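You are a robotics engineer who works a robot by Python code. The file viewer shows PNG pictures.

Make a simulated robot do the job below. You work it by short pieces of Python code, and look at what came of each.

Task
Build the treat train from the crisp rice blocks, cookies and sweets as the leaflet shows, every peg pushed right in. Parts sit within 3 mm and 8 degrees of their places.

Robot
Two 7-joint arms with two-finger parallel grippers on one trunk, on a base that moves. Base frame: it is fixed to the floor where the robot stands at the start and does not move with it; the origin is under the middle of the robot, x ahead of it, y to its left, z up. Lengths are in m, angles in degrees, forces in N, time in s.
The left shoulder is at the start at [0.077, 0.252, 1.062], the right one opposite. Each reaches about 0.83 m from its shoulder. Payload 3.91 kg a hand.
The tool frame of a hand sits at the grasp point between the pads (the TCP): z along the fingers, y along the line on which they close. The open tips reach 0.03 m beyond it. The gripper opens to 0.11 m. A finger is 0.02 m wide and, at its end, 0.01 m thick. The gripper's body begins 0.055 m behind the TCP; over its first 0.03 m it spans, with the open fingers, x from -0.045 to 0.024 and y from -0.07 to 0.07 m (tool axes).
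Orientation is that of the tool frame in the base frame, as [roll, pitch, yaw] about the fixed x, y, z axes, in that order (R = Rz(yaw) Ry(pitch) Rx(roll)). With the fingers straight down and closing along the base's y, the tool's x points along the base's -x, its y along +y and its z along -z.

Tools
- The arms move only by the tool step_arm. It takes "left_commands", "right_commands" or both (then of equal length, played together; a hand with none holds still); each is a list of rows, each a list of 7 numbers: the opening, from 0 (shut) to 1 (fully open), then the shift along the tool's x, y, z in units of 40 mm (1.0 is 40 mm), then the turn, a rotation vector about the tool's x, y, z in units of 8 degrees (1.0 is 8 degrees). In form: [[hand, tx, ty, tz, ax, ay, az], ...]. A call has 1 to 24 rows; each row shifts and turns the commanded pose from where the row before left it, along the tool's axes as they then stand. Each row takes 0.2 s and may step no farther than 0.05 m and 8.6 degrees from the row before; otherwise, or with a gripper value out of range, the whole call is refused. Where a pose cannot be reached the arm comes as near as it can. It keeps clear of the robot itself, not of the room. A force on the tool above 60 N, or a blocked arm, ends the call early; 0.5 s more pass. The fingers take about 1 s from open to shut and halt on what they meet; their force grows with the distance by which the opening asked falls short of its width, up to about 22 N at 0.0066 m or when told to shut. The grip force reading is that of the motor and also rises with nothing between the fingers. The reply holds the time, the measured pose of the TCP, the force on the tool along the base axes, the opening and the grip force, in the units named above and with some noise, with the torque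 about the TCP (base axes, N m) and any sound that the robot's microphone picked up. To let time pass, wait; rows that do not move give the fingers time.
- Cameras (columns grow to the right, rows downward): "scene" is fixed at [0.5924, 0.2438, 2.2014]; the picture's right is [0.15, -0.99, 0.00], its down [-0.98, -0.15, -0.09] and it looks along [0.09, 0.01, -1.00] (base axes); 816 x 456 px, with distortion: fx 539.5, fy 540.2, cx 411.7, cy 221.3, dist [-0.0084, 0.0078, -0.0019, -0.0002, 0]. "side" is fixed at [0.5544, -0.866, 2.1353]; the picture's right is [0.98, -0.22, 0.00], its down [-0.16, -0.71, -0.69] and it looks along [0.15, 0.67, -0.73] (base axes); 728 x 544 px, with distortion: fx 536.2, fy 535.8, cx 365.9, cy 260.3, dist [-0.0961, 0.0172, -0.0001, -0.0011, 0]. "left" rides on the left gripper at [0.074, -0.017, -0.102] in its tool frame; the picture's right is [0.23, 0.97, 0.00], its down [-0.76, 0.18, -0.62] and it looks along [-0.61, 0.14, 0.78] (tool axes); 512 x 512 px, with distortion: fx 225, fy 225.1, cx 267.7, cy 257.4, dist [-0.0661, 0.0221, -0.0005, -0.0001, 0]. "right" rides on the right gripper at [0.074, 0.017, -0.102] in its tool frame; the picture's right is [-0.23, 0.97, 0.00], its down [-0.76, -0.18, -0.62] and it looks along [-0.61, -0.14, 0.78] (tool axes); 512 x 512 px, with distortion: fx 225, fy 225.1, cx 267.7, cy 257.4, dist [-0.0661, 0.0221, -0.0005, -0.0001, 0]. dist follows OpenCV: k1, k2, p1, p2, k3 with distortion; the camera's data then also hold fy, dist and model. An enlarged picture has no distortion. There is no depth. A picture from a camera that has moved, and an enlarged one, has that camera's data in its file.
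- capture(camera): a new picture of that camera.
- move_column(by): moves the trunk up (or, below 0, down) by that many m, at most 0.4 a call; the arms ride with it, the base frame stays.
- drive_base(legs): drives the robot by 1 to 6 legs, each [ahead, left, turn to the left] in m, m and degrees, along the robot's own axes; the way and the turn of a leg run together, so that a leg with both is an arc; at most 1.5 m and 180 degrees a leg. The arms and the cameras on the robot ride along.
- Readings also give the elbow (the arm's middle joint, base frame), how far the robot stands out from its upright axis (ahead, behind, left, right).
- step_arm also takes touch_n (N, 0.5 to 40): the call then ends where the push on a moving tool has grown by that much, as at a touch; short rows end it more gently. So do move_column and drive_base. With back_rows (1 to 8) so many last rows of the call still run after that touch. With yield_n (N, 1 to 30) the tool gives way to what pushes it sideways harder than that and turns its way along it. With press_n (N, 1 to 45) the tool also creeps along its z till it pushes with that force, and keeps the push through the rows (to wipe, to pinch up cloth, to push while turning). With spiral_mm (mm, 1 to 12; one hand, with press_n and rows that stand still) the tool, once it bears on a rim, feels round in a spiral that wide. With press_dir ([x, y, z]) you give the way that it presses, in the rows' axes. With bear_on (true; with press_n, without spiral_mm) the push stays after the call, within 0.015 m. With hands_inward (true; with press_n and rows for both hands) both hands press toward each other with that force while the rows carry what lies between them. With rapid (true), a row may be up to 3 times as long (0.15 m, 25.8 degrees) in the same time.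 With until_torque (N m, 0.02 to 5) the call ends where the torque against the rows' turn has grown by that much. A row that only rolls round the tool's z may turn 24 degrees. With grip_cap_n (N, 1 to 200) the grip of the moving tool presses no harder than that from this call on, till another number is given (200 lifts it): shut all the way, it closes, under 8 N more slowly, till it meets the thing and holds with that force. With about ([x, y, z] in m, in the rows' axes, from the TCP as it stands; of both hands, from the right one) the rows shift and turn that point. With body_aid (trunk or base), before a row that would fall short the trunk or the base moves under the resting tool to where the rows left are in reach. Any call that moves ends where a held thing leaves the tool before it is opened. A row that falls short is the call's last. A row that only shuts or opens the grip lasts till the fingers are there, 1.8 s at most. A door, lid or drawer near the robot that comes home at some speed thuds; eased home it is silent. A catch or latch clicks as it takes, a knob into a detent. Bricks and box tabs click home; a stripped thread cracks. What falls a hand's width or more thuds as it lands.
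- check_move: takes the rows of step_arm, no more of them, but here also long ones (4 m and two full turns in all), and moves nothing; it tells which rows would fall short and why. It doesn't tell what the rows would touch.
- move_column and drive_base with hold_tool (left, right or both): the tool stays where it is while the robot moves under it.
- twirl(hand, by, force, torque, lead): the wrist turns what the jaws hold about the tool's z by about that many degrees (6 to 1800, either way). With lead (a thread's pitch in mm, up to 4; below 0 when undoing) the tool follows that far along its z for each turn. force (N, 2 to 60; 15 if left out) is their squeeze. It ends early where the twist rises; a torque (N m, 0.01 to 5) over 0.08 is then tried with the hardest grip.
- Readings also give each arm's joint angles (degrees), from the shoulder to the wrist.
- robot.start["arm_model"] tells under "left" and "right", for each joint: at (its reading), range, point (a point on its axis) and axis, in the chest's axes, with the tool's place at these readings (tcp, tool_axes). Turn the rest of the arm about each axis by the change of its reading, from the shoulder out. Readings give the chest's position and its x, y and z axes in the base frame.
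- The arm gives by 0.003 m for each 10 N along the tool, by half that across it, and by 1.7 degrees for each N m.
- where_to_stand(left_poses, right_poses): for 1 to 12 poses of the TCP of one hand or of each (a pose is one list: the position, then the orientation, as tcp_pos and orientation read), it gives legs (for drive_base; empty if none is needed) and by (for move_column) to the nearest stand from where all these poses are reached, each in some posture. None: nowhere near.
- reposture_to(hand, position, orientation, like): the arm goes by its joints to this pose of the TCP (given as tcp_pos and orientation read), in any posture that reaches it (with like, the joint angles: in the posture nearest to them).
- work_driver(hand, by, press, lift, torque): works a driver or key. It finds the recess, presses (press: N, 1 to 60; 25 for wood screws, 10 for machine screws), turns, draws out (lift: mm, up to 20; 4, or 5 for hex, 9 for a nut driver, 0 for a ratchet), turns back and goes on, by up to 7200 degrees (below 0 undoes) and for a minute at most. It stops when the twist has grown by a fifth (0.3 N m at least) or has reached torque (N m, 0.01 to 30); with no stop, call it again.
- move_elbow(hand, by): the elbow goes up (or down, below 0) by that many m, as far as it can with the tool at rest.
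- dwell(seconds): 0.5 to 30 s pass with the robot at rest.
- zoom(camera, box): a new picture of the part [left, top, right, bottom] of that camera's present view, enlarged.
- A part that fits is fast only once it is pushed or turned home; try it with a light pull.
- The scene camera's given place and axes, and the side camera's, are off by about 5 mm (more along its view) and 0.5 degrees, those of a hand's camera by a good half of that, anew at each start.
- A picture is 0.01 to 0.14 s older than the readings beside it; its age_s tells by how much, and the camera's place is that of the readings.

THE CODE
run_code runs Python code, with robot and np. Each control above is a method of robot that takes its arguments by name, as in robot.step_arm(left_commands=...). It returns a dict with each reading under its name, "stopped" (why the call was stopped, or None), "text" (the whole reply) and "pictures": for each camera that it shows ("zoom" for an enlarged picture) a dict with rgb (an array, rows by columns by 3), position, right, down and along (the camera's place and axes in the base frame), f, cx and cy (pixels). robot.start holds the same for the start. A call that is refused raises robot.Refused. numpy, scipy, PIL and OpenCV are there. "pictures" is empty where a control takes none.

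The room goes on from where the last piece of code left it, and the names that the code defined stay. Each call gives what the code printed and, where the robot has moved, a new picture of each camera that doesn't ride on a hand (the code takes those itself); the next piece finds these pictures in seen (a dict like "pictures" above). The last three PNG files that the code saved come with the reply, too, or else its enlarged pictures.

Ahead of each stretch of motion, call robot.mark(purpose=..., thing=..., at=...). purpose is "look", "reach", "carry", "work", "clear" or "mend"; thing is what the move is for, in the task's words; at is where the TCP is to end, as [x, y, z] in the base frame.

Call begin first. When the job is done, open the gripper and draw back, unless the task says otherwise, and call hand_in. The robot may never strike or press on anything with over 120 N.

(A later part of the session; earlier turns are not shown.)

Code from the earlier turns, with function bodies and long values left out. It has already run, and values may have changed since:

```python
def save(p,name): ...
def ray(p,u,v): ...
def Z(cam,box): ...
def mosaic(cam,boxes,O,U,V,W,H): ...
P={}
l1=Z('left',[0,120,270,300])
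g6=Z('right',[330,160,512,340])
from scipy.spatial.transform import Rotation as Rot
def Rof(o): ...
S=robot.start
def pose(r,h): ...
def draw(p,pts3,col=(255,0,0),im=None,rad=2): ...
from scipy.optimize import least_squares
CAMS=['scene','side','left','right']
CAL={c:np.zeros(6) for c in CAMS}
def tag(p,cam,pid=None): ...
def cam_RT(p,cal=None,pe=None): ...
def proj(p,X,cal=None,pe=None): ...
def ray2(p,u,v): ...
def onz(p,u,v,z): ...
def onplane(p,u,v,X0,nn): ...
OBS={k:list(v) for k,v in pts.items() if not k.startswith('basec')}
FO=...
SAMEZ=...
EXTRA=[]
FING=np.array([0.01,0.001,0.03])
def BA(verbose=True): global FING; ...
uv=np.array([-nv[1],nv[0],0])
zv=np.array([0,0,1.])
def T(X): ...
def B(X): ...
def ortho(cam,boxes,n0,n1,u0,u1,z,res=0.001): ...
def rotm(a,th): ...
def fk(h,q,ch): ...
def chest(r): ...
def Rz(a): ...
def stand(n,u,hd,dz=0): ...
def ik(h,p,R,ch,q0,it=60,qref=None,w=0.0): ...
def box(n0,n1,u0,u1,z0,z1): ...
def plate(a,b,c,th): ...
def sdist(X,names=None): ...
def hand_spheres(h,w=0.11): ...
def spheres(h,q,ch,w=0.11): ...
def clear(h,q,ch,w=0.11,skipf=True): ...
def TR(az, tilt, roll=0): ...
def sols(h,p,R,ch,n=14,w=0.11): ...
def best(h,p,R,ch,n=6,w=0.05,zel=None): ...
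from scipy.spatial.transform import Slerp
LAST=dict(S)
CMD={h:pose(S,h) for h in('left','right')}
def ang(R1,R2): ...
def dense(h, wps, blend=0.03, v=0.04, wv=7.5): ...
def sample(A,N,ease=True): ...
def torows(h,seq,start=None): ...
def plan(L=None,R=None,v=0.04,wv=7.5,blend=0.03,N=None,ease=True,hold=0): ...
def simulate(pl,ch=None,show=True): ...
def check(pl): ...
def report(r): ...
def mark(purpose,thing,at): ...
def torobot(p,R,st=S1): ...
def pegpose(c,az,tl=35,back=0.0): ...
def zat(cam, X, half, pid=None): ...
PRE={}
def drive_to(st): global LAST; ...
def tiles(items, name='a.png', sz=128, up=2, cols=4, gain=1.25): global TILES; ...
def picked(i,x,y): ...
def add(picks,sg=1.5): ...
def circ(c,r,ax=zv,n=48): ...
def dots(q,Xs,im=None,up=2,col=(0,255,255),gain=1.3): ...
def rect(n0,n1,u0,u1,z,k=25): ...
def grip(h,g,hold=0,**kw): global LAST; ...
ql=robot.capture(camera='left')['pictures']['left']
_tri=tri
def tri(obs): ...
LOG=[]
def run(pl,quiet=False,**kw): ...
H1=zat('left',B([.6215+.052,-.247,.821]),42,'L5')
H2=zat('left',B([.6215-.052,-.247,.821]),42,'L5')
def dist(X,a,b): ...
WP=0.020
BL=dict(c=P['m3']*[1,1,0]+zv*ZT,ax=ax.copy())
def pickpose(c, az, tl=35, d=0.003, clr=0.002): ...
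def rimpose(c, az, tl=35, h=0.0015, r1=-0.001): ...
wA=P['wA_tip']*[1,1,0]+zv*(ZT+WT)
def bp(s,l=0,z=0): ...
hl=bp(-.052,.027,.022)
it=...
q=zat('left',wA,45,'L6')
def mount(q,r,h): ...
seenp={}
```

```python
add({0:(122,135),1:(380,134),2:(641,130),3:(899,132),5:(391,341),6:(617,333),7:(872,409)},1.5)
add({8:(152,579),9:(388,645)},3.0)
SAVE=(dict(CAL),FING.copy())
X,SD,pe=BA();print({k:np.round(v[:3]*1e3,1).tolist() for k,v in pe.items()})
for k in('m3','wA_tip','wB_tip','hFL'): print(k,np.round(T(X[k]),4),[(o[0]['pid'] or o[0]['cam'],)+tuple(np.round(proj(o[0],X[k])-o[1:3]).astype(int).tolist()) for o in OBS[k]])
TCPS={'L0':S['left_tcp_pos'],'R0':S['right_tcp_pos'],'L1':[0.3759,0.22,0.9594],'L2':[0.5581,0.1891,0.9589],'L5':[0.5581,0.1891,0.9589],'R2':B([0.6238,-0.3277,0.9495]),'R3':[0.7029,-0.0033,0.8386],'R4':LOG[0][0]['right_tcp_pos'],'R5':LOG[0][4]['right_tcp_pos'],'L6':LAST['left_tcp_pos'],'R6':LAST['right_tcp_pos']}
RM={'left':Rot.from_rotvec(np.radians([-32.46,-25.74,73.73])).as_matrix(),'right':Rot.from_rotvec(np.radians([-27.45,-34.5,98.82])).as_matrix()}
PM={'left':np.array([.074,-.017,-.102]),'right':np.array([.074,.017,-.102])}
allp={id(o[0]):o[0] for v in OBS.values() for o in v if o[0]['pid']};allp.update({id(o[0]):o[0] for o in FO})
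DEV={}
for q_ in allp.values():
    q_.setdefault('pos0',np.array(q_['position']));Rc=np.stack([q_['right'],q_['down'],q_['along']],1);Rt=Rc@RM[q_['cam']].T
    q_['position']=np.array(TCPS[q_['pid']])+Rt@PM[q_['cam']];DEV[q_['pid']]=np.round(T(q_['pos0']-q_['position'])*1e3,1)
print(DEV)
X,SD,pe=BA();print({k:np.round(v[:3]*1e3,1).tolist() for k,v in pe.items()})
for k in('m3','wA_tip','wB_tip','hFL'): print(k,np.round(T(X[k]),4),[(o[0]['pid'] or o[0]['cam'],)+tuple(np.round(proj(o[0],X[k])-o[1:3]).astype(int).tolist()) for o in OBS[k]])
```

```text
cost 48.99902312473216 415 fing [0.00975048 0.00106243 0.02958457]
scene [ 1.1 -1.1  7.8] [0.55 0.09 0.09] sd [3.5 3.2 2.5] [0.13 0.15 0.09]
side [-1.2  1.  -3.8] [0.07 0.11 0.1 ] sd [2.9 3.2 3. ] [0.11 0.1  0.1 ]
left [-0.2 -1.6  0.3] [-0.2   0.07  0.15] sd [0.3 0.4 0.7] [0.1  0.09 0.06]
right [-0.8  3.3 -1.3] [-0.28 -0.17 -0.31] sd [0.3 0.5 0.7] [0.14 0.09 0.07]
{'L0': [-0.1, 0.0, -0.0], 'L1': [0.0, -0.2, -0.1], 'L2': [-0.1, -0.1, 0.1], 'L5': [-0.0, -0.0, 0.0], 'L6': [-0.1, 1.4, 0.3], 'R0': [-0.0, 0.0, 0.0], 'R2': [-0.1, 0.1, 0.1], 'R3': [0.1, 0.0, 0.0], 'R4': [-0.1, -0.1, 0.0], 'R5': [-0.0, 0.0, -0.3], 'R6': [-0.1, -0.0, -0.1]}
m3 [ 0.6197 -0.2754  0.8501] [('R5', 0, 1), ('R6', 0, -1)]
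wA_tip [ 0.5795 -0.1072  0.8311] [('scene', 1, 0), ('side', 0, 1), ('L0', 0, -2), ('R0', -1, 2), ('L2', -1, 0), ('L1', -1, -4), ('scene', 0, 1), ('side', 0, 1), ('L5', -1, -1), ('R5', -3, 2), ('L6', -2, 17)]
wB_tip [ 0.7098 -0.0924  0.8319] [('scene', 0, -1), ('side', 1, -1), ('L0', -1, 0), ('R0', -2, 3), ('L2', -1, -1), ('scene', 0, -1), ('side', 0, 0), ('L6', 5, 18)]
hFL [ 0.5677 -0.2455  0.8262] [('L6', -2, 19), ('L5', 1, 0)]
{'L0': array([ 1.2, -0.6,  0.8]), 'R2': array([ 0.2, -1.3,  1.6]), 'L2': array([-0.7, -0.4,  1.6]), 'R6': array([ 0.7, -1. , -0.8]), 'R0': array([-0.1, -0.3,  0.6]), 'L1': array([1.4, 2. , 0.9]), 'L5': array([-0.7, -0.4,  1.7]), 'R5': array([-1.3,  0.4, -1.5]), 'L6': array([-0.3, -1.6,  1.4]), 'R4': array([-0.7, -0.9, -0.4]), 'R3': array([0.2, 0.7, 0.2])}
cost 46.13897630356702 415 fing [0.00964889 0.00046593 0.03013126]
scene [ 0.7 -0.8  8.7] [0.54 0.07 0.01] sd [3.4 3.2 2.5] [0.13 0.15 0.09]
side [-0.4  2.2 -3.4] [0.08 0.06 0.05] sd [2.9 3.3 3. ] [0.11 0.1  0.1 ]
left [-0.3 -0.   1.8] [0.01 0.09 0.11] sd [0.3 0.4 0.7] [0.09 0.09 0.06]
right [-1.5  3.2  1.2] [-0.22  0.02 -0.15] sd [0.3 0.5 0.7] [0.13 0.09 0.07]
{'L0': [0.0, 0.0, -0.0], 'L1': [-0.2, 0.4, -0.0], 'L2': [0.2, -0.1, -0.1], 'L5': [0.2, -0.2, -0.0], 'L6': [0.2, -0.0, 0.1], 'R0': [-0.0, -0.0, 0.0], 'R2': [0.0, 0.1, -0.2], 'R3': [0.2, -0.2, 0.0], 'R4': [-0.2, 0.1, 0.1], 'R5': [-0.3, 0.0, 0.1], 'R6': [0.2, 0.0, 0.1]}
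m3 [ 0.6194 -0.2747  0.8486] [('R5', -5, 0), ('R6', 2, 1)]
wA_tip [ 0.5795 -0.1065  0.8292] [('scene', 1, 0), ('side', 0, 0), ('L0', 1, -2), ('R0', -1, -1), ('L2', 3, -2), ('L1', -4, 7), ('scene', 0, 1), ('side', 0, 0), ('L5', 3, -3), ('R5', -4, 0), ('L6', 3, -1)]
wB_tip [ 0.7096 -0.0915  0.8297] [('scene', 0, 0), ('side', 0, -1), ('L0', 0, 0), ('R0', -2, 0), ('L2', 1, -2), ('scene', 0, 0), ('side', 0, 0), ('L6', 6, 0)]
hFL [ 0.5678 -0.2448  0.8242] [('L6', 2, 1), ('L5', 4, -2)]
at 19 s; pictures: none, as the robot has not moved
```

```python
def mkRM(sg):
    al=np.array([-0.608,sg*0.1427,0.781]);al/=np.linalg.norm(al);rt=np.array([sg*0.2285,0.9735,0]);rt-=al*(rt@al);rt/=np.linalg.norm(rt)
    return np.stack([rt,np.cross(al,rt),al],1)
print(ang(RM['left'],mkRM(1)),ang(RM['right'],mkRM(-1)))
RM={'left':mkRM(1),'right':mkRM(-1)}
def ptool(q):
    Rc=np.stack([q['right'],q['down'],q['along']],1);U_,_,Vt=np.linalg.svd(Rc);Rt=U_@Vt@RM[q['cam']].T
    return np.array(q['position'])-Rt@PM[q['cam']],Rt
def show():
    print({k:np.round(v[:3]*1e3,1).tolist() for k,v in pe.items()})
    for k in('m3','wA_tip','wB_tip','hFL'): print(k,np.round(T(X[k]),4),[(o[0]['pid'] or o[0]['cam'],)+tuple(np.round(proj(o[0],X[k])-o[1:3]).astype(int).tolist()) for o in OBS[k]])
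for q_ in allp.values(): q_['pos1']=q_['position']
for key in('pos1','pos0'):
    for q_ in allp.values(): q_['position']=q_[key]
    FO=[(o[0],)+ptool(o[0])+o[3:] for o in FO]
    X,SD,pe=BA();show()
```

```text
0.1633437042989933 0.12659336850016764
cost 45.83358972478206 415 fing [0.009633   0.0003731  0.02999439]
scene [ 0.8 -0.8  9.4] [ 0.55  0.07 -0.01] sd [3.4 3.2 2.5] [0.13 0.15 0.09]
side [-0.2  2.  -2.7] [0.07 0.06 0.03] sd [2.9 3.3 3. ] [0.11 0.1  0.1 ]
left [-0.3 -0.4  1.9] [-0.02  0.09  0.07] sd [0.3 0.3 0.7] [0.09 0.09 0.06]
right [-1.4  2.9  1.3] [-0.27  0.04 -0.13] sd [0.3 0.5 0.7] [0.14 0.09 0.07]
{'L0': [0.0, 0.0, 0.0], 'L1': [-0.2, 0.3, -0.0], 'L2': [0.2, -0.1, -0.1], 'L5': [0.3, -0.2, -0.0], 'L6': [0.2, -0.0, 0.2], 'R0': [-0.0, -0.0, 0.0], 'R2': [0.0, 0.1, -0.2], 'R3': [0.2, -0.2, 0.0], 'R4': [-0.2, 0.1, 0.1], 'R5': [-0.3, -0.0, 0.0], 'R6': [0.2, 0.1, 0.1]}
m3 [ 0.6195 -0.2748  0.8485] [('R5', -6, -1), ('R6', 2, 2)]
wA_tip [ 0.5796 -0.1067  0.829 ] [('scene', 1, 0), ('side', 0, 0), ('L0', 1, -2), ('R0', -2, -1), ('L2', 3, -2), ('L1', -5, 7), ('scene', 1, 1), ('side', 0, 0), ('L5', 3, -3), ('R5', -4, 0), ('L6', 3, 0)]
wB_tip [ 0.7097 -0.0916  0.8295] [('scene', 0, 0), ('side', 0, -1), ('L0', 0, 0), ('R0', -3, 0), ('L2', 1, -2), ('scene', 0, 0), ('side', 0, 0), ('L6', 6, 1)]
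hFL [ 0.568  -0.2451  0.824 ] [('L6', 2, 1), ('L5', 4, -2)]
cost 40.43020560303744 415 fing [0.00975703 0.00115006 0.03000904]
scene [ 0.7 -1.3  6.3] [0.55 0.09 0.1 ] sd [3.4 3.2 2.5] [0.13 0.15 0.09]
side [-1.1  0.8 -5. ] [0.07 0.1  0.11] sd [2.9 3.2 3. ] [0.11 0.1  0.1 ]
left [-0.7 -0.2  0.6] [-0.03  0.13  0.2 ] sd [0.3 0.4 0.7] [0.09 0.09 0.06]
right [-0.9  3.4 -1.5] [-0.26 -0.17 -0.28] sd [0.3 0.5 0.7] [0.13 0.09 0.07]
{'L0': [-0.0, 0.0, -0.0], 'L1': [0.0, -0.2, -0.1], 'L2': [-0.1, -0.1, 0.0], 'L5': [-0.0, -0.1, 0.0], 'L6': [-0.0, 1.0, 0.3], 'R0': [-0.0, 0.0, 0.0], 'R2': [-0.1, 0.1, 0.1], 'R3': [0.1, 0.0, 0.0], 'R4': [-0.1, -0.0, 0.0], 'R5': [-0.1, -0.0, -0.3], 'R6': [-0.1, -0.0, -0.1]}
m3 [ 0.6198 -0.2753  0.8501] [('R5', -1, 1), ('R6', -1, -1)]
wA_tip [ 0.5797 -0.1067  0.831 ] [('scene', 1, 0), ('side', 0, 0), ('L0', 1, -3), ('R0', -1, 1), ('L2', -1, -1), ('L1', 0, -4), ('scene', 0, 1), ('side', 0, 0), ('L5', -1, -2), ('R5', -4, 1), ('L6', -1, 13)]
wB_tip [ 0.7099 -0.092   0.8317] [('scene', 0, -1), ('side', 0, -1), ('L0', 0, 0), ('R0', -2, 2), ('L2', -1, -1), ('scene', 0, -1), ('side', 0, 0), ('L6', 6, 14)]
hFL [ 0.5678 -0.245   0.8265] [('L6', -1, 15), ('L5', 0, 0)]
at 19 s; pictures: none, as the robot has not moved
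```

```python
for q_ in allp.values(): q_['position']=(q_['pos0']+q_['pos1'])/2
FO=[(o[0],)+ptool(o[0])+o[3:] for o in FO]
for sx,sy,u,v in((1,-1,370,262),(1,1,826,362),(-1,1,732,654)): FO.append((q,)+ptool(q)+(0.0252,sx,sy,u/2-.25,v/2-.25))
for k in OBS:
    for o in OBS[k]:
        if o[0]['pid']=='L5': o[0]['pid']='L2'
import inspect
def BA(verbose=True):
    global FING
    keys=list(OBS);pids=sorted({o[0]['pid'] for v in OBS.values() for o in v if o[0]['pid']})
    x0=np.concatenate([np.concatenate([CAL[c] for c in CAMS]),FING,np.zeros(6*len(pids)),np.concatenate([tri(OBS[k])[0] for k in keys])])
    def un(x):
        cal={c:x[6*i:6*i+6] for i,c in enumerate(CAMS)};fg=x[24:27]
        pe={k:x[27+6*i:33+6*i] for i,k in enumerate(pids)};X=dict(zip(keys,x[27+6*len(pids):].reshape(-1,3)))
        return cal,fg,pe,X
    def res(x):
        cal,fg,pe,X=un(x);o=[]
        for c in CAMS:
            s=1 if c in('scene','side') else 0.55
            o+=list(cal[c][:3]/(s*np.array([.004,.004,.007])))+list(cal[c][3:]/(s*np.radians(.4)))
        o+=list((fg-[0.01,0.001,0.03])/[.0003,.0007,.0003])
        for k in pids: o+=list(pe[k][:3]/.0007)+list(pe[k][3:]/np.radians(.08))
        for k in keys:
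            for ob in OBS[k]:
                q,u,v=ob[:3];sg=ob[3] if len(ob)>3 else 1.5
                o+=list((proj(q,X[k],cal,pe.get(q['pid']))-[u,v])/sg)
        for q,t,R,w,sx,sy,u,v in FO:
            o+=list((proj(q,t+R@np.array([sx*fg[0],sy*(w/2+fg[1]),fg[2]]),cal)-[u,v])/1.5)
        for g in SAMEZ:
            zz=np.array([X[k][2] for k in g]);o+=list((zz-zz.mean())/.0002)
        for e in EXTRA: o+=list(e(X,cal))
        return np.array(o)
    s=least_squares(res,x0,x_scale=1e-3,loss='soft_l1',f_scale=2)
    cal,fg,pe,X=un(s.x);CAL.update(cal);FING=fg;P.update(X)
    cov=np.linalg.inv(s.jac.T@s.jac);sd=np.sqrt(np.diag(cov))
    if verbose:
        print('cost',s.cost,len(s.fun),'fing',fg)
        for i,c in enumerate(CAMS): print(c,np.round(cal[c][:3]*1e3,1),np.round(np.degrees(cal[c][3:]),2),'sd',np.round(sd[6*i:6*i+3]*1e3,1),np.round(np.degrees(sd[6*i+3:6*i+6]),2))
    return X,dict(zip(keys,sd[27+6*len(pids):].reshape(-1,3))),pe
X,SD,pe=BA();show()
for k,q_ in sorted({q_['pid']:q_ for q_ in allp.values()}.items()):
    R_,t_=cam_RT(q_,pe=pe[k]);R2,t2=cam_RT(q_);print(k,'est err',np.round(T(t_-t2)*1e3,1),'half dev',np.round(T(q_['pos0']-q_['position'])*1e3,1))
pt,Rt=ptool(q);print('tool by picture',T(pt),'reading',T(pose(LAST,'left')[0]))
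print('peg tip',T(onz(*OBS['wA_tip'][-1][:3],P['wA_tip'][2])),T(ptool(OBS['wA_tip'][-1][0])[0]))
```

```text
cost 30.525684739344452 415 fing [0.00971807 0.00064327 0.0299784 ]
scene [ 0.8 -1.   8.8] [0.54 0.09 0.07] sd [3.4 3.2 2.9] [0.13 0.15 0.09]
side [-0.9  1.6 -3. ] [0.06 0.09 0.09] sd [2.9 3.2 3.6] [0.11 0.1  0.1 ]
left [-0.3 -0.5  1.4] [-0.07  0.03  0.1 ] sd [0.3 0.4 0.5] [0.12 0.11 0.07]
right [-1.   3.1  0.4] [-0.27 -0.1  -0.25] sd [0.3 0.5 0.5] [0.16 0.1  0.08]
{'L0': [0.1, 0.1, -0.1], 'L1': [-0.2, 0.0, -0.1], 'L2': [0.4, -0.5, 0.1], 'L6': [0.1, 0.4, 0.9], 'R0': [-0.1, 0.1, 0.1], 'R2': [-0.2, 0.3, -0.5], 'R3': [0.2, -0.2, 0.0], 'R4': [-0.2, 0.1, 0.2], 'R5': [-0.4, -0.1, -0.4], 'R6': [0.2, 0.1, -0.2]}
m3 [ 0.6196 -0.2751  0.849 ] [('R5', -5, -1), ('R6', 1, 0)]
wA_tip [ 0.5796 -0.1069  0.8301] [('scene', 1, 0), ('side', 0, 0), ('L0', 1, -2), ('R0', -1, 1), ('L2', 2, -2), ('L1', -2, 0), ('scene', 0, 1), ('side', 0, 0), ('L2', 2, -3), ('R5', -6, 1), ('L6', 2, 6)]
wB_tip [ 0.7097 -0.092   0.8302] [('scene', 0, -1), ('side', 0, -1), ('L0', 0, -1), ('R0', -2, 1), ('L2', 3, -3), ('scene', 0, 0), ('side', 0, 0), ('L6', 11, 7)]
hFL [ 0.5677 -0.2459  0.8237] [('L6', -1, 12), ('L2', 3, -2)]
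L0 est err [0.  0.1 0.1] half dev [ 0.6 -0.3  0.4]
L1 est err [ 0.2 -0.   0.1] half dev [0.7 1.  0.4]
L2 est err [-0.3 -0.5 -0.1] half dev [-0.4 -0.2  0.8]
L6 est err [-0.3  0.4 -0.8] half dev [-0.2 -0.8  0.7]
R0 est err [ 0.  -0.2 -0. ] half dev [-0.  -0.1  0.3]
R2 est err [-0.2  0.1  0.5] half dev [ 0.1 -0.6  0.8]
R3 est err [ 0.2  0.1 -0.2] half dev [0.1 0.3 0.1]
R4 est err [-0.2 -0.1 -0.1] half dev [-0.4 -0.5 -0.2]
R5 est err [0.4 0.3 0.3] half dev [-0.6  0.2 -0.8]
R6 est err [ 0.2 -0.1  0.2] half dev [ 0.4 -0.5 -0.4]
tool by picture [ 0.57975765 -0.09121311  0.85429235] reading [ 0.5799956  -0.08929678  0.8529    ]
peg tip [ 0.57986505 -0.10743965  0.83007592] [ 0.57992828 -0.09042246  0.85358839]
at 19 s; pictures: none, as the robot has not moved
```

```python
def cur(h):
    q=robot.capture(camera=h)['pictures'][h];q['cam']=h;p1,R1=ptool(q);p2,R2=pose(LAST,h)
    return (p1+p2)/2,Slerp([0,1],Rot.from_matrix([R1,R2]))(0.35).as_matrix()
def sync(*hs):
    for h in hs or('left','right'): CMD[h]=cur(h)
def hz(h,X,half=42):
    # hand-camera enlargement whose pose is the best estimate of the hand's pose
    q=zat(h,X,half);p,R=cur(h);Rc=R@RM[h];q['position']=p+R@PM[h];q['right'],q['down'],q['along']=Rc.T;return q
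ZT=0.7997;WT=0.0108;BL['c']=P['m3']*[1,1,0]+zv*ZT
sync('left')
wA=B([.5799,-.1074,ZT+WT]);pA,RA=pickpose(wA,-90);print(T(CMD['left'][0]),T(pA))
mark('reach','first cookie wheel',pA)
r=run(plan(L=[(pA,RA,0.2)],N=2))
print('cur',T(cur('left')[0]-pA)*1e3)
r=grip('left',0.0)
q=hz('left',wA,50);save(dots(q,np.vstack([circ(wA,0.021),[wA+zv*0.02]]),gain=1.6),'a.png');print('cur',T(cur('left')[0]-pA)*1e3)
```

```text
[ 0.57987662 -0.09025494  0.85359618] [ 0.5799     -0.09538423  0.84281033]
t 19.4 stopped: None
left T [ 0.5798 -0.0952  0.8422] err mm [-0.1  0.2 -0.6] deg 0.32 F [-0.   0.4 -0.4] w 0.0221 gf 0.0 q [117, 75, -98, 133, -78, 53, -40] elb [0.4  0.26 1.05]
right T [ 0.5679 -0.3778  0.9403] err mm [-0.1 -0.9 -0.3] deg 0.40 F [-0.2  0.  -0.5] w 0.0618 gf 0.1 q [122, 48, -83, 135, -83, 60, -4] elb [ 0.52 -0.79  1.07]
left joints allow a turn about the tool's z of: [130.0, -210.0]
cur [-0.02678263  0.12633557 -0.38296272]
t 20.0 stopped: None
left T [ 0.5796 -0.0951  0.8422] err mm [-0.3  0.3 -0.6] deg 0.52 F [ 0.3  0.5 -0.4] w 0.0048 gf 21.7 q [117, 76, -98, 133, -78, 53, -39] elb [0.4  0.26 1.05]
right T [ 0.5678 -0.3777  0.9404] err mm [-0.2 -0.9 -0.2] deg 0.40 F [-0.6 -0.1 -0.2] w 0.0618 gf 0.1 q [122, 48, -83, 135, -83, 60, -4] elb [ 0.52 -0.79  1.07]
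left joints allow a turn about the tool's z of: [130.0, -210.0]
cur [-0.25817091  0.17132636 -0.3831424 ]
at 20 s; pictures: scene, side, a.png
```

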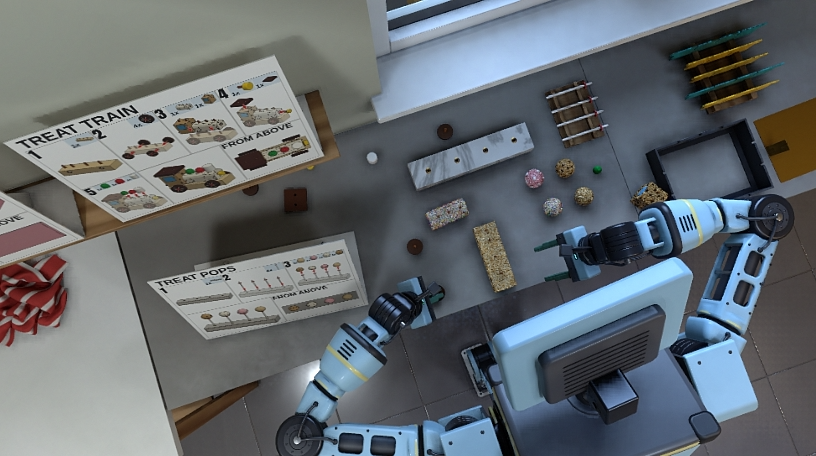

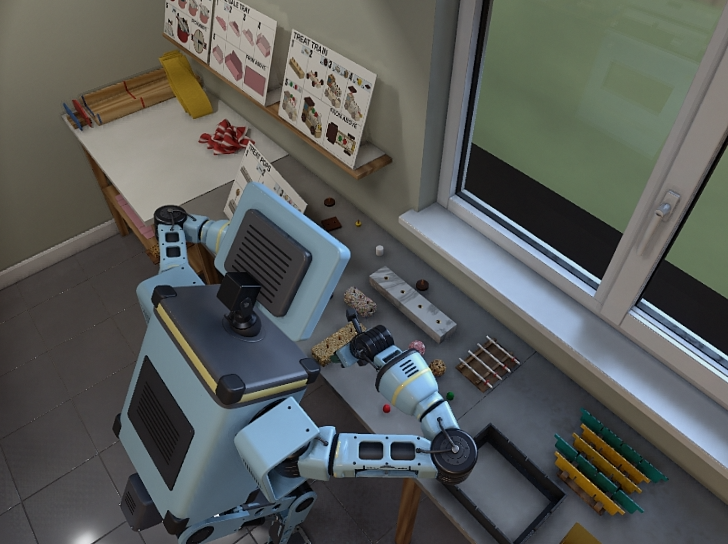

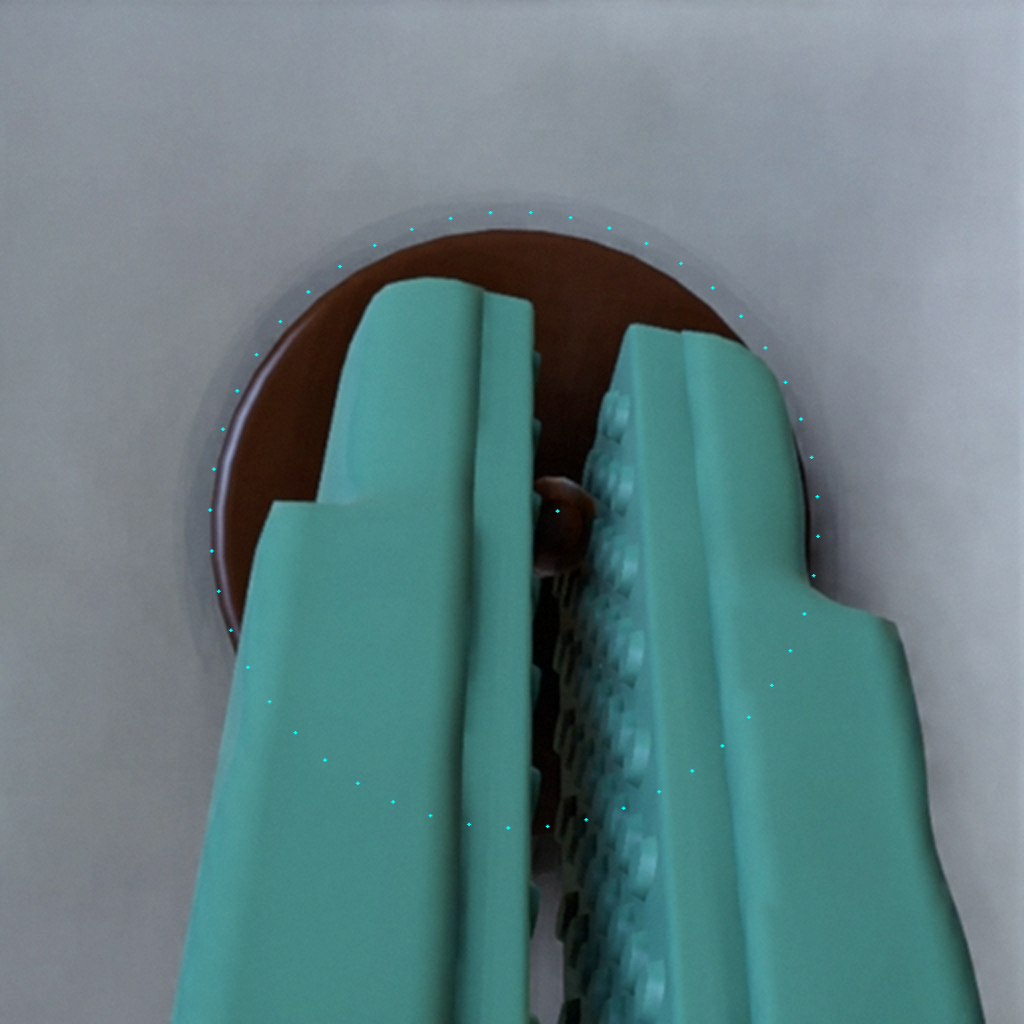

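```python
pL,RL=cur('left');wc=B([.5797,-.1066,ZT+WT]);WH={'left':(RL.T@(wc-pL),RL.T@zv)};print(WH)
OBS['hFL'][0]=(OBS['hFL'][0][0],269.75,185.75,1.5);OBS['hFL'][1]=OBS['hFL'][1][:3]+(1.5,)
H1['pid']='L2';H1['position']=H2['position']
r6=OBS['m1'][-1][0]
for i,k,xy in((10,'hFR',(644,651)),(11,'hRR',(897,653))):
    o=picked(i,*xy);o[0]['position']=r6['position'];OBS[k]=[o+(1.5,)]
OBS['hRL']=[(H1,408/1.5,376/1.5,1.5)]
OBS['h0F']=[(PRE['base'][1],786/2,779/2,1.0)];OBS['h0R']=[(PRE['base'][1],501/2,477/2,1.0)]
def tri(obs):
    if len(obs)==1: return onz(*obs[0][:3],0.835),[0]
    return _tri(obs)
def loc(X,k,pre):
    a=X[pre+'1']-X[pre+'4'];a=a*[1,1,0];a=a/np.linalg.norm(a);d=X[k]-X[pre+'3'];return np.array([d@a,d@np.cross(zv,a),d[2]])
def hsym(X,cal):
    L=np.array([loc(X,'hFL','m')*[-1,1,1],loc(X,'hRL','m'),loc(X,'hFR','m')*[-1,-1,1],loc(X,'hRR','m')*[1,-1,1],loc(X,'h0F','basepeg')*[-1,1,1],loc(X,'h0R','basepeg')])
    hsym.L=L;return ((L-L.mean(0))/1e-4).ravel()
EXTRA.append(hsym)
X,SD,pe=BA();hsym(X,CAL);print(np.round(hsym.L*1e3,1),T(X['m3']),X['wA_tip'][2])
for k in('hFL','hRL','hFR','hRR','h0F','h0R'): print(k,[np.round(proj(o[0],X[k],None,pe.get(o[0]['pid']))-o[1:3],1) for o in OBS[k]])
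```

```text
{'left': (array([-0.00883567,  0.00012145,  0.03272508]), array([ 0.56983535, -0.00272642, -0.82175437]))}
cost 33.01524589462779 443 fing [0.00971826 0.00063984 0.02997936]
scene [ 0.9 -1.1  9.1] [0.54 0.08 0.07] sd [3.4 3.2 2.9] [0.13 0.15 0.09]
side [-1.3  1.1 -2.8] [0.04 0.1  0.1 ] sd [2.9 3.2 3.5] [0.11 0.1  0.1 ]
left [-0.2 -0.6  1.4] [-0.09  0.01  0.09] sd [0.3 0.4 0.5] [0.11 0.1  0.07]
right [-0.9  3.2  0.4] [-0.22 -0.11 -0.25] sd [0.3 0.5 0.5] [0.15 0.1  0.07]
[[ 52.   27.8 -27.2]
 [ 51.9  27.8 -27.2]
 [ 51.9  27.8 -27.2]
 [ 51.9  27.8 -27.2]
 [ 52.   27.8 -27.2]
 [ 51.9  27.8 -27.2]] [ 0.61954761 -0.2750343   0.84907442] 0.8300410657690488
hFL [array([-0.7,  0.2]), array([ 0.3, -0.8])]
hRL [array([-0.4,  0.6])]
hFR [array([-1. ,  0.1])]
hRR [array([-0.1, -0.9])]
h0F [array([-0.4, -0.6])]
h0R [array([-0.7,  0.6])]
at 20 s; pictures: none, as the robot has not moved
```

```python
HZ=P['m3'][2]-0.0272;HW=0.0278
def other(h): return 'left' if h=='right' else 'right'
def side(h): return 1 if h=='left' else -1
def rot_between(a,b):
    v=np.cross(a,b);s=np.linalg.norm(v)
    return np.eye(3) if s<1e-9 else rotm(v/s,np.arctan2(s,a@b))
def holdpose(h,c,dirv,Rnom):
    ct,dt=WH[h];R=rot_between(Rnom@dt,dirv)@Rnom;return c-R@ct,R
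def takepose(hB,c,dirv,**kw):
    # rim grasp for hand hB on a wheel with face centre c and peg direction dirv
    s=-side(hB);p,R=rimpose(np.zeros(3),90*s,**kw);Q=rot_between(uv*s,dirv);return c+Q@p,Q@R
def offer(hA,HO):
    s=side(hA);dv=(uv*s+zv)/np.sqrt(2)
    return holdpose(hA,HO,dv,TR(-90*s,80)),takepose(other(hA),HO,dv),dv
HO=B([.575,-.295,.925])
(pa_,Ra_),(pb_,Rb_),dv=offer('left',HO);print(T(pa_),T(pb_),ang(Rb_,TR(90,80)))
sync()
p0,R0=CMD['left']
pl_=plan(L=[(p0+zv*0.035,R0,0),(pa_,Ra_,0)],R=[(pb_-Rb_[:,2]*0.03,Rb_,0.54)])
simulate(pl_);check(pl_)
mark('carry','first cookie wheel',pa_)
r=run(pl_)
sync()
def wheel_now(h):
    p,R=cur(h);return p+R@WH[h][0],R@WH[h][1]
def wheel_dots(c,d,r=0.0205,t=0.0105,pl=0.02,n=40): return np.vstack([circ(c,r,d,n),circ(c-d*t,r,d,n),circ(c+d*pl,0.0015,d,6),circ(c+d*0.003,0.003,d,8)])
c_,d_=wheel_now('left')
save(dots(hz('right',c_,50),wheel_dots(c_,d_),gain=1.6),'a.png');save(dots(hz('left',c_,75),wheel_dots(c_,d_),gain=1.6),'b.png')
```

```text
[ 0.57503448 -0.26437211  0.93952396] [ 0.575      -0.32663427  0.9185936 ] 6.587046532284864e-15
left 9 rows; clearance (0.078, 'table', 'hand18', 0) ik err 0.0000 [100, 59, -84, 134, -49, 17, -60] elbow [0.47 0.21 0.99]
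right 9 rows; clearance (0.047, 'tray', 'fore34', 8) ik err 0.0001 [85, 57, -70, 132, -59, 24, -55] elbow [ 0.45 -0.82  0.95]
every row is in reach
t 22.4 stopped: None
left T [ 0.5742 -0.264   0.9393] err mm [-0.8  0.4 -0.2] deg 0.28 F [-0.3 -1.3  0.2] w 0.0048 gf 22.3 q [98, 59, -82, 134, -50, 18, -59] elb [0.47 0.21 0.98]
right T [ 0.5754 -0.3559  0.9234] err mm [ 0.4  0.3 -0.4] deg 0.41 F [ 0.3 -0.4  0.7] w 0.0597 gf 0.1 q [86, 56, -70, 132, -60, 24, -53] elb [ 0.45 -0.83  0.94]
left joints allow a turn about the tool's z of: [130.0, -340.0]|right joints allow a turn about the tool's z of: [340.0, -130.0]
at 22 s; pictures: scene, side, a.png, b.png
```

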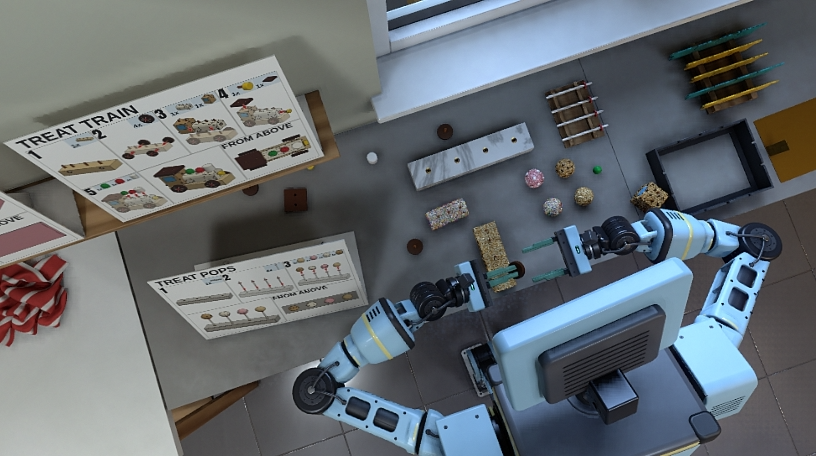

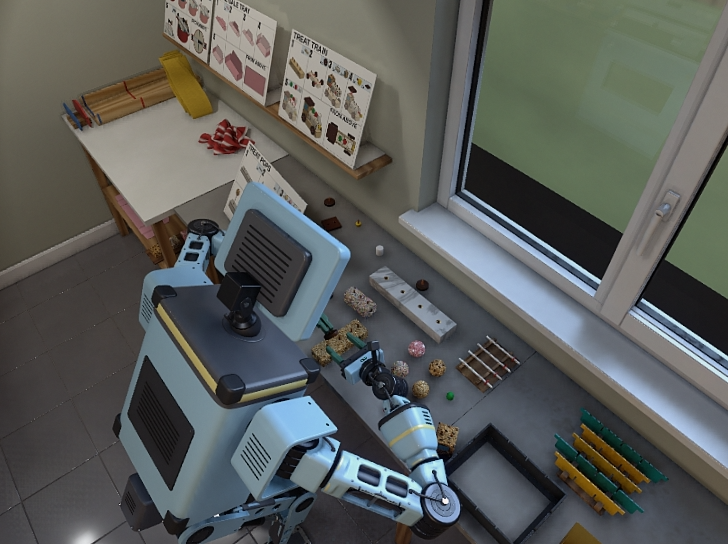

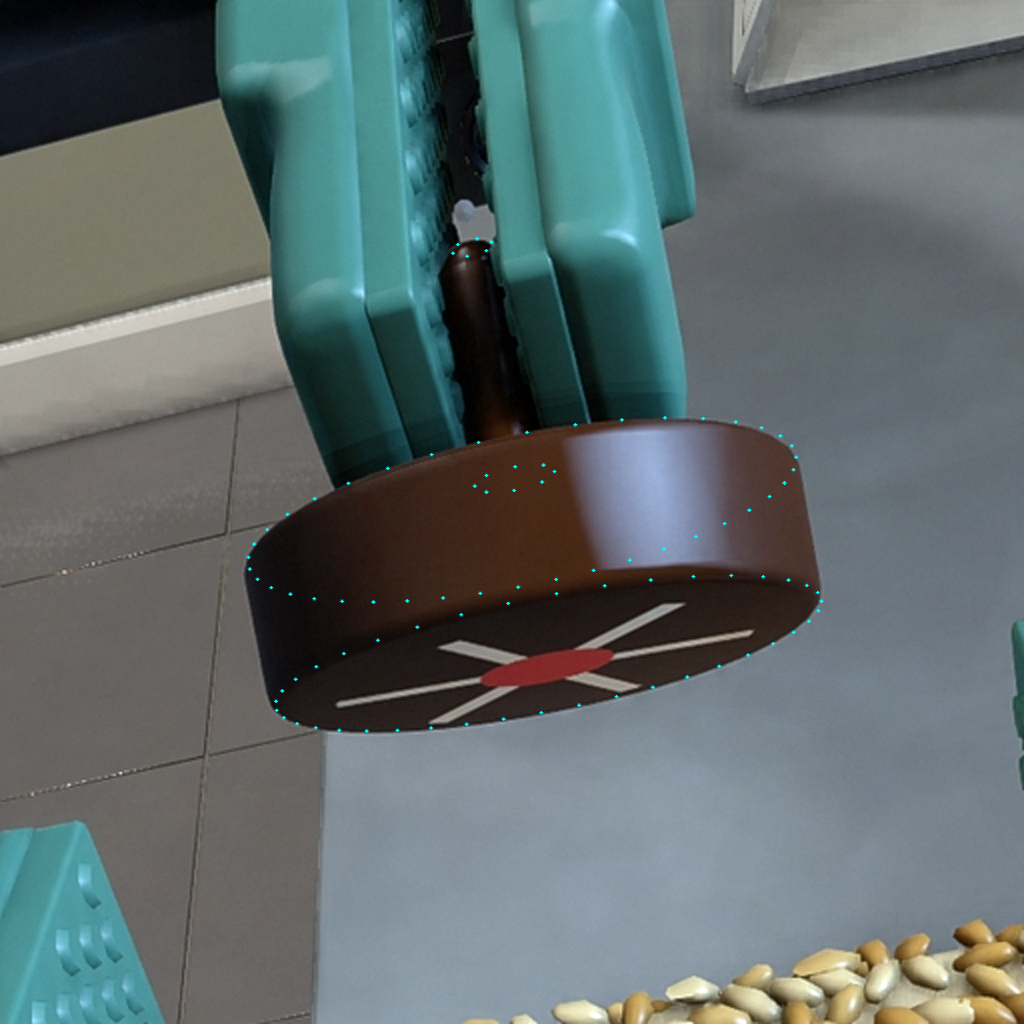

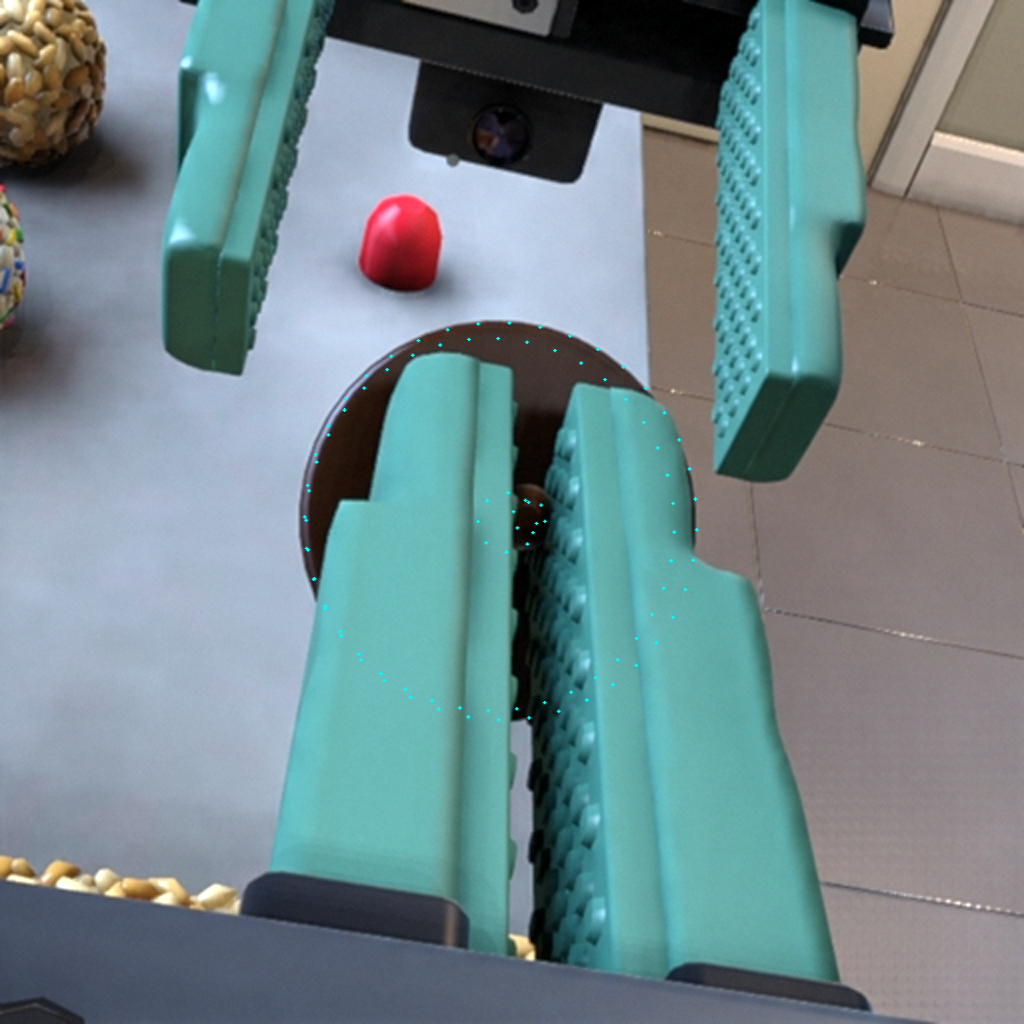

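```python
WR=0.0208;WT=0.0106
pb_,Rb_=takepose('right',c_,d_)
pl_=plan(R=[(pb_,Rb_,0.48)],N=3);check(pl_)
mark('reach','first cookie wheel',pb_)
r=run(pl_);print('cur',T(cur('right')[0]-pb_)*1e3)
r=grip('right',0.0)
c_,d_=wheel_now('left')
def fing(h,w):
    p,R=cur(h);return np.array([p+R@[sx*FING[0],sy*(w/2+FING[1]),FING[2]] for sx in(-1,1) for sy in(-1,1)])
save(dots(hz('right',c_,65),wheel_dots(c_,d_,WR,WT),gain=1.4),'a.png');save(dots(hz('left',c_,65),np.vstack([wheel_dots(c_,d_,WR,WT),fing('right',r['right_gripper_width'])]),gain=1.4),'b.png')
```

```text
every row is in reach
t 23.5 stopped: None
left T [ 0.5743 -0.2637  0.9392] err mm [-1.3 -0.1  0.2] deg 0.26 F [ 1.1  0.1 -0.9] w 0.0048 gf 22.1 q [98, 59, -82, 134, -50, 18, -59] elb [0.47 0.21 0.98]
right T [ 0.5741 -0.3244  0.9175] err mm [-1.2  1.4 -0.6] deg 0.23 F [0.6 0.1 0.1] w 0.0525 gf 0.0 q [90, 52, -77, 132, -69, 19, -45] elb [ 0.48 -0.81  0.95]
right joints allow a turn about the tool's z of: [350.0, -130.0]
cur [-1.42925629  1.01984357  0.09607574]
t 24.4 stopped: None
left T [ 0.574  -0.2638  0.9392] err mm [-1.6 -0.2  0.2] deg 0.32 F [-0.2  0.5 -0.2] w 0.0048 gf 22.2 q [98, 59, -82, 134, -50, 18, -59] elb [0.47 0.21 0.98]
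right T [ 0.5745 -0.3247  0.9172] err mm [-0.7  1.2 -0.9] deg 0.25 F [ 0.5 -0.1 -0.3] w 0.0401 gf 22.3 q [90, 52, -77, 131, -69, 19, -45] elb [ 0.47 -0.8   0.95]
right joints allow a turn about the tool's z of: [350.0, -130.0]
at 24 s; pictures: scene, side, a.png, b.png
```

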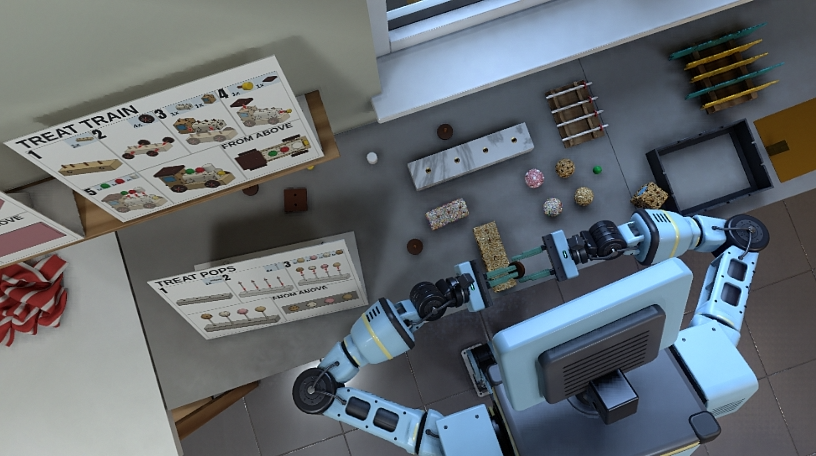

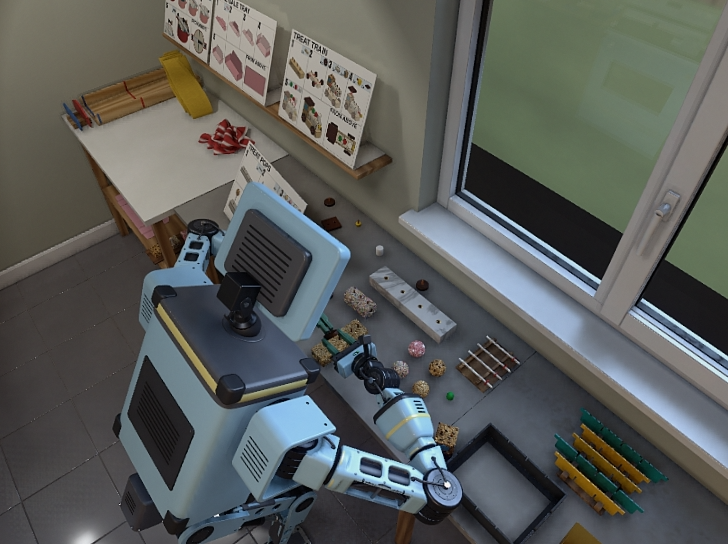

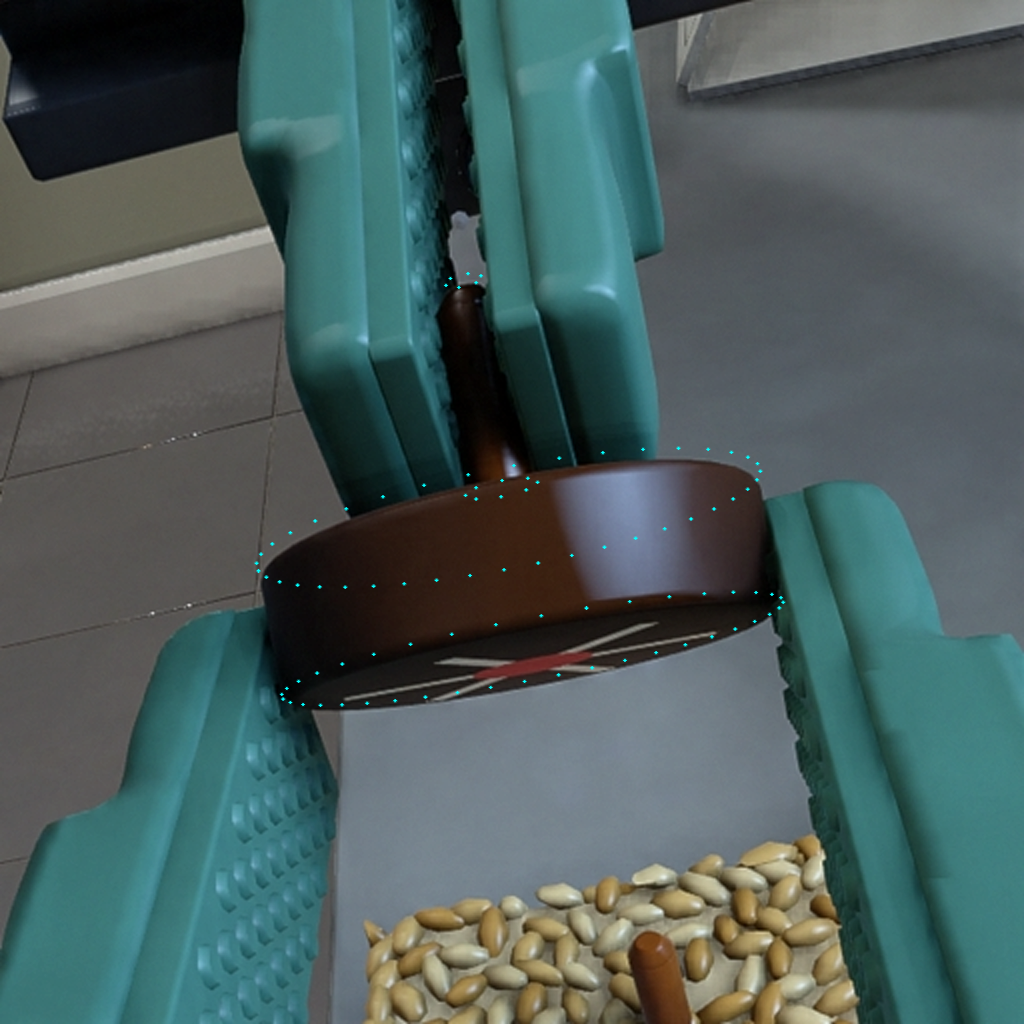

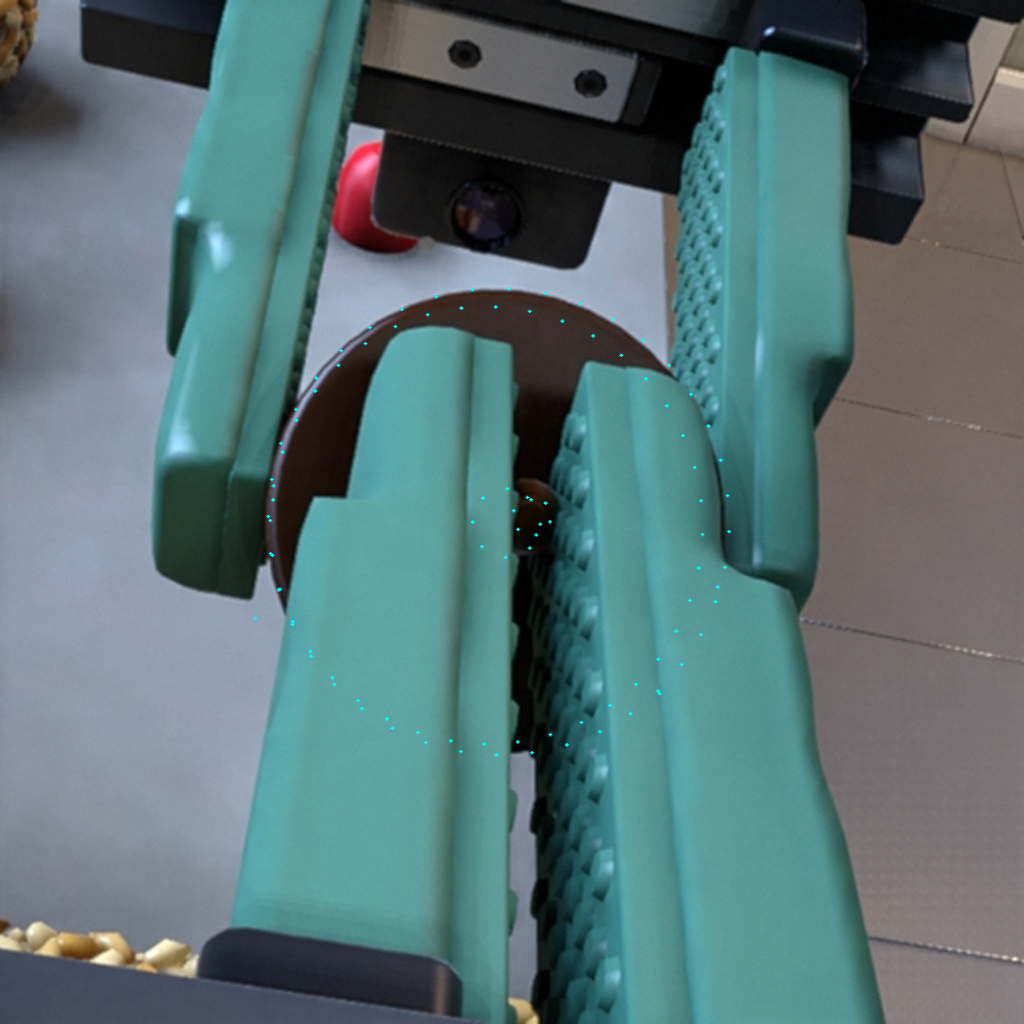

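```python
def solve_shift(items):
    # items: (picture, predicted point, seen offset in the 2x picture, sign); returns the shift that explains them
    A=[];b=[]
    for q,X_,off,sg in items:
        J=np.stack([(proj(q,X_+e*1e-4)-proj(q,X_))/1e-4 for e in np.eye(3)],1)*2*sg
        A+=list(J);b+=list(off)
    A=np.vstack([A,np.eye(3)*500]);b=np.r_[b,0,0,0];x=np.linalg.lstsq(A,b,rcond=None)[0]
    print('shift mm',np.round(T(x)*1e3,2),'res px',np.round((A@x-b)[:-3],1));return x
qR=hz('right',c_,65);qL=hz('left',c_,65);fr=fing('right',0.0401)
print(proj(qL,fr)*2)
dl=solve_shift([(qR,c_,(3,12),-1),(qL,fr[3],(-2,-22),1),(qL,fr[1],(-2,-20),1)])
pR,RR=cur('right');WH['right']=(RR.T@(c_-pR-dl),RR.T@d_);print(WH['right'],rimpose(np.zeros(3),90)[1].T@(-rimpose(np.zeros(3),90)[0]))
def blat(): return np.cross(zv,BL['ax'])
def baz(): a=T(BL['ax']);return np.degrees(np.arctan2(a[1],a[0]))
def hole(s,h): return bp(s,side(h)*HW)*[1,1,0]+zv*HZ
def inspose(h,s,gap):
    # gap: from the peg's tip to the socket's mouth (negative = inside)
    dv=-side(h)*blat();return holdpose(h,hole(s,h)-dv*(WP+gap),dv,TR(baz()-90*side(h),35))
def stoppose(h,s,off,gap=0.001):
    dv=-side(h)*blat();R=TR(baz()-90*side(h),35)
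    return hole(s,h)-dv*(off+gap)-R@np.array([0.01,0,0.03]),R
a_=P['m1']-P['m4'];a_[2]=0;BL['ax']=a_/np.linalg.norm(a_);BL['c']=P['m3']*[1,1,0]+zv*ZT
mark('clear','first cookie wheel',CMD['left'][0])
r=grip('left',0.15)
sync()
pi_,Ri_=inspose('right',-0.052,0.005);ps_,Rs_=stoppose('left',-0.052,0,0.004)
p0,R0=CMD['left'];p1,R1=CMD['right']
pl_=plan(L=[(p0-R0[:,2]*0.03,R0,0.15),(ps_+uv*0.012+zv*0.04,Rs_,0.15),(ps_,Rs_,0.15)],R=[(p1-uv*0.004,R1,0),(pi_-uv*0.008+zv*0.04,Ri_,0),(pi_,Ri_,0)],v=0.03,blend=0.02)
simulate(pl_);check(pl_)
mark('carry','first cookie wheel',pi_)
r=run(pl_)
```

```text
[[658.60902529 692.63915141]
 [254.37550999 617.46811626]
 [716.71605931 585.98666351]
 [272.14812248 498.89464021]]
shift mm [ 0.36 -0.9   1.79] res px [-2.7  0.5  1.6 -0.2  1.6  0.5]
(array([ 1.07125732e-02, -9.34968354e-05,  3.08747545e-02]), array([0.82049021, 0.00114849, 0.57165943])) [1.18023045e-02 6.97579606e-19 3.00412126e-02]
t 25.0 stopped: None
left T [ 0.5742 -0.2637  0.9392] err mm [-1.4 -0.2  0.2] deg 0.32 F [ 0.4 -0.3 -0.6] w 0.0167 gf 0.0 q [98, 59, -82, 134, -50, 18, -59] elb [0.47 0.21 0.98]
right T [ 0.5743 -0.3247  0.9171] err mm [-0.9  1.2 -1. ] deg 0.23 F [0.2 1.2 0.3] w 0.0401 gf 22.2 q [90, 52, -77, 132, -69, 19, -45] elb [ 0.47 -0.8   0.95]
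left joints allow a turn about the tool's z of: [130.0, -340.0]
left 11 rows; clearance (0.063, 'table', 'hand16', 10) ik err 0.0000 [123, 53, -105, 136, -96, 45, -8] elbow [0.51 0.19 1.06]
right 11 rows; clearance (0.036, 'balls', 'hand18', 10) ik err 0.0002 [116, 43, -97, 133, -101, 50, 0] elbow [ 0.54 -0.77  1.03]
every row is in reach
t 27.7 stopped: None
left T [ 0.5651 -0.2188  0.8413] err mm [-2.6 -1.1  0.6] deg 0.27 F [ 0.3 -0.3 -0.3] w 0.0167 gf 0.0 q [124, 52, -106, 136, -96, 44, -7] elb [0.51 0.19 1.06]
right T [ 0.5666 -0.3536  0.8405] err mm [-0.9  0.6 -0.6] deg 0.47 F [0.1 0.4 0.2] w 0.0401 gf 22.2 q [117, 43, -98, 133, -100, 49, 0] elb [ 0.54 -0.77  1.03]
left joints allow a turn about the tool's z of: [160.0, -180.0]|right joints allow a turn about the tool's z of: [170.0, -170.0]
at 28 s; pictures: scene, side, 256_zoom.png, 259_zoom.png
```

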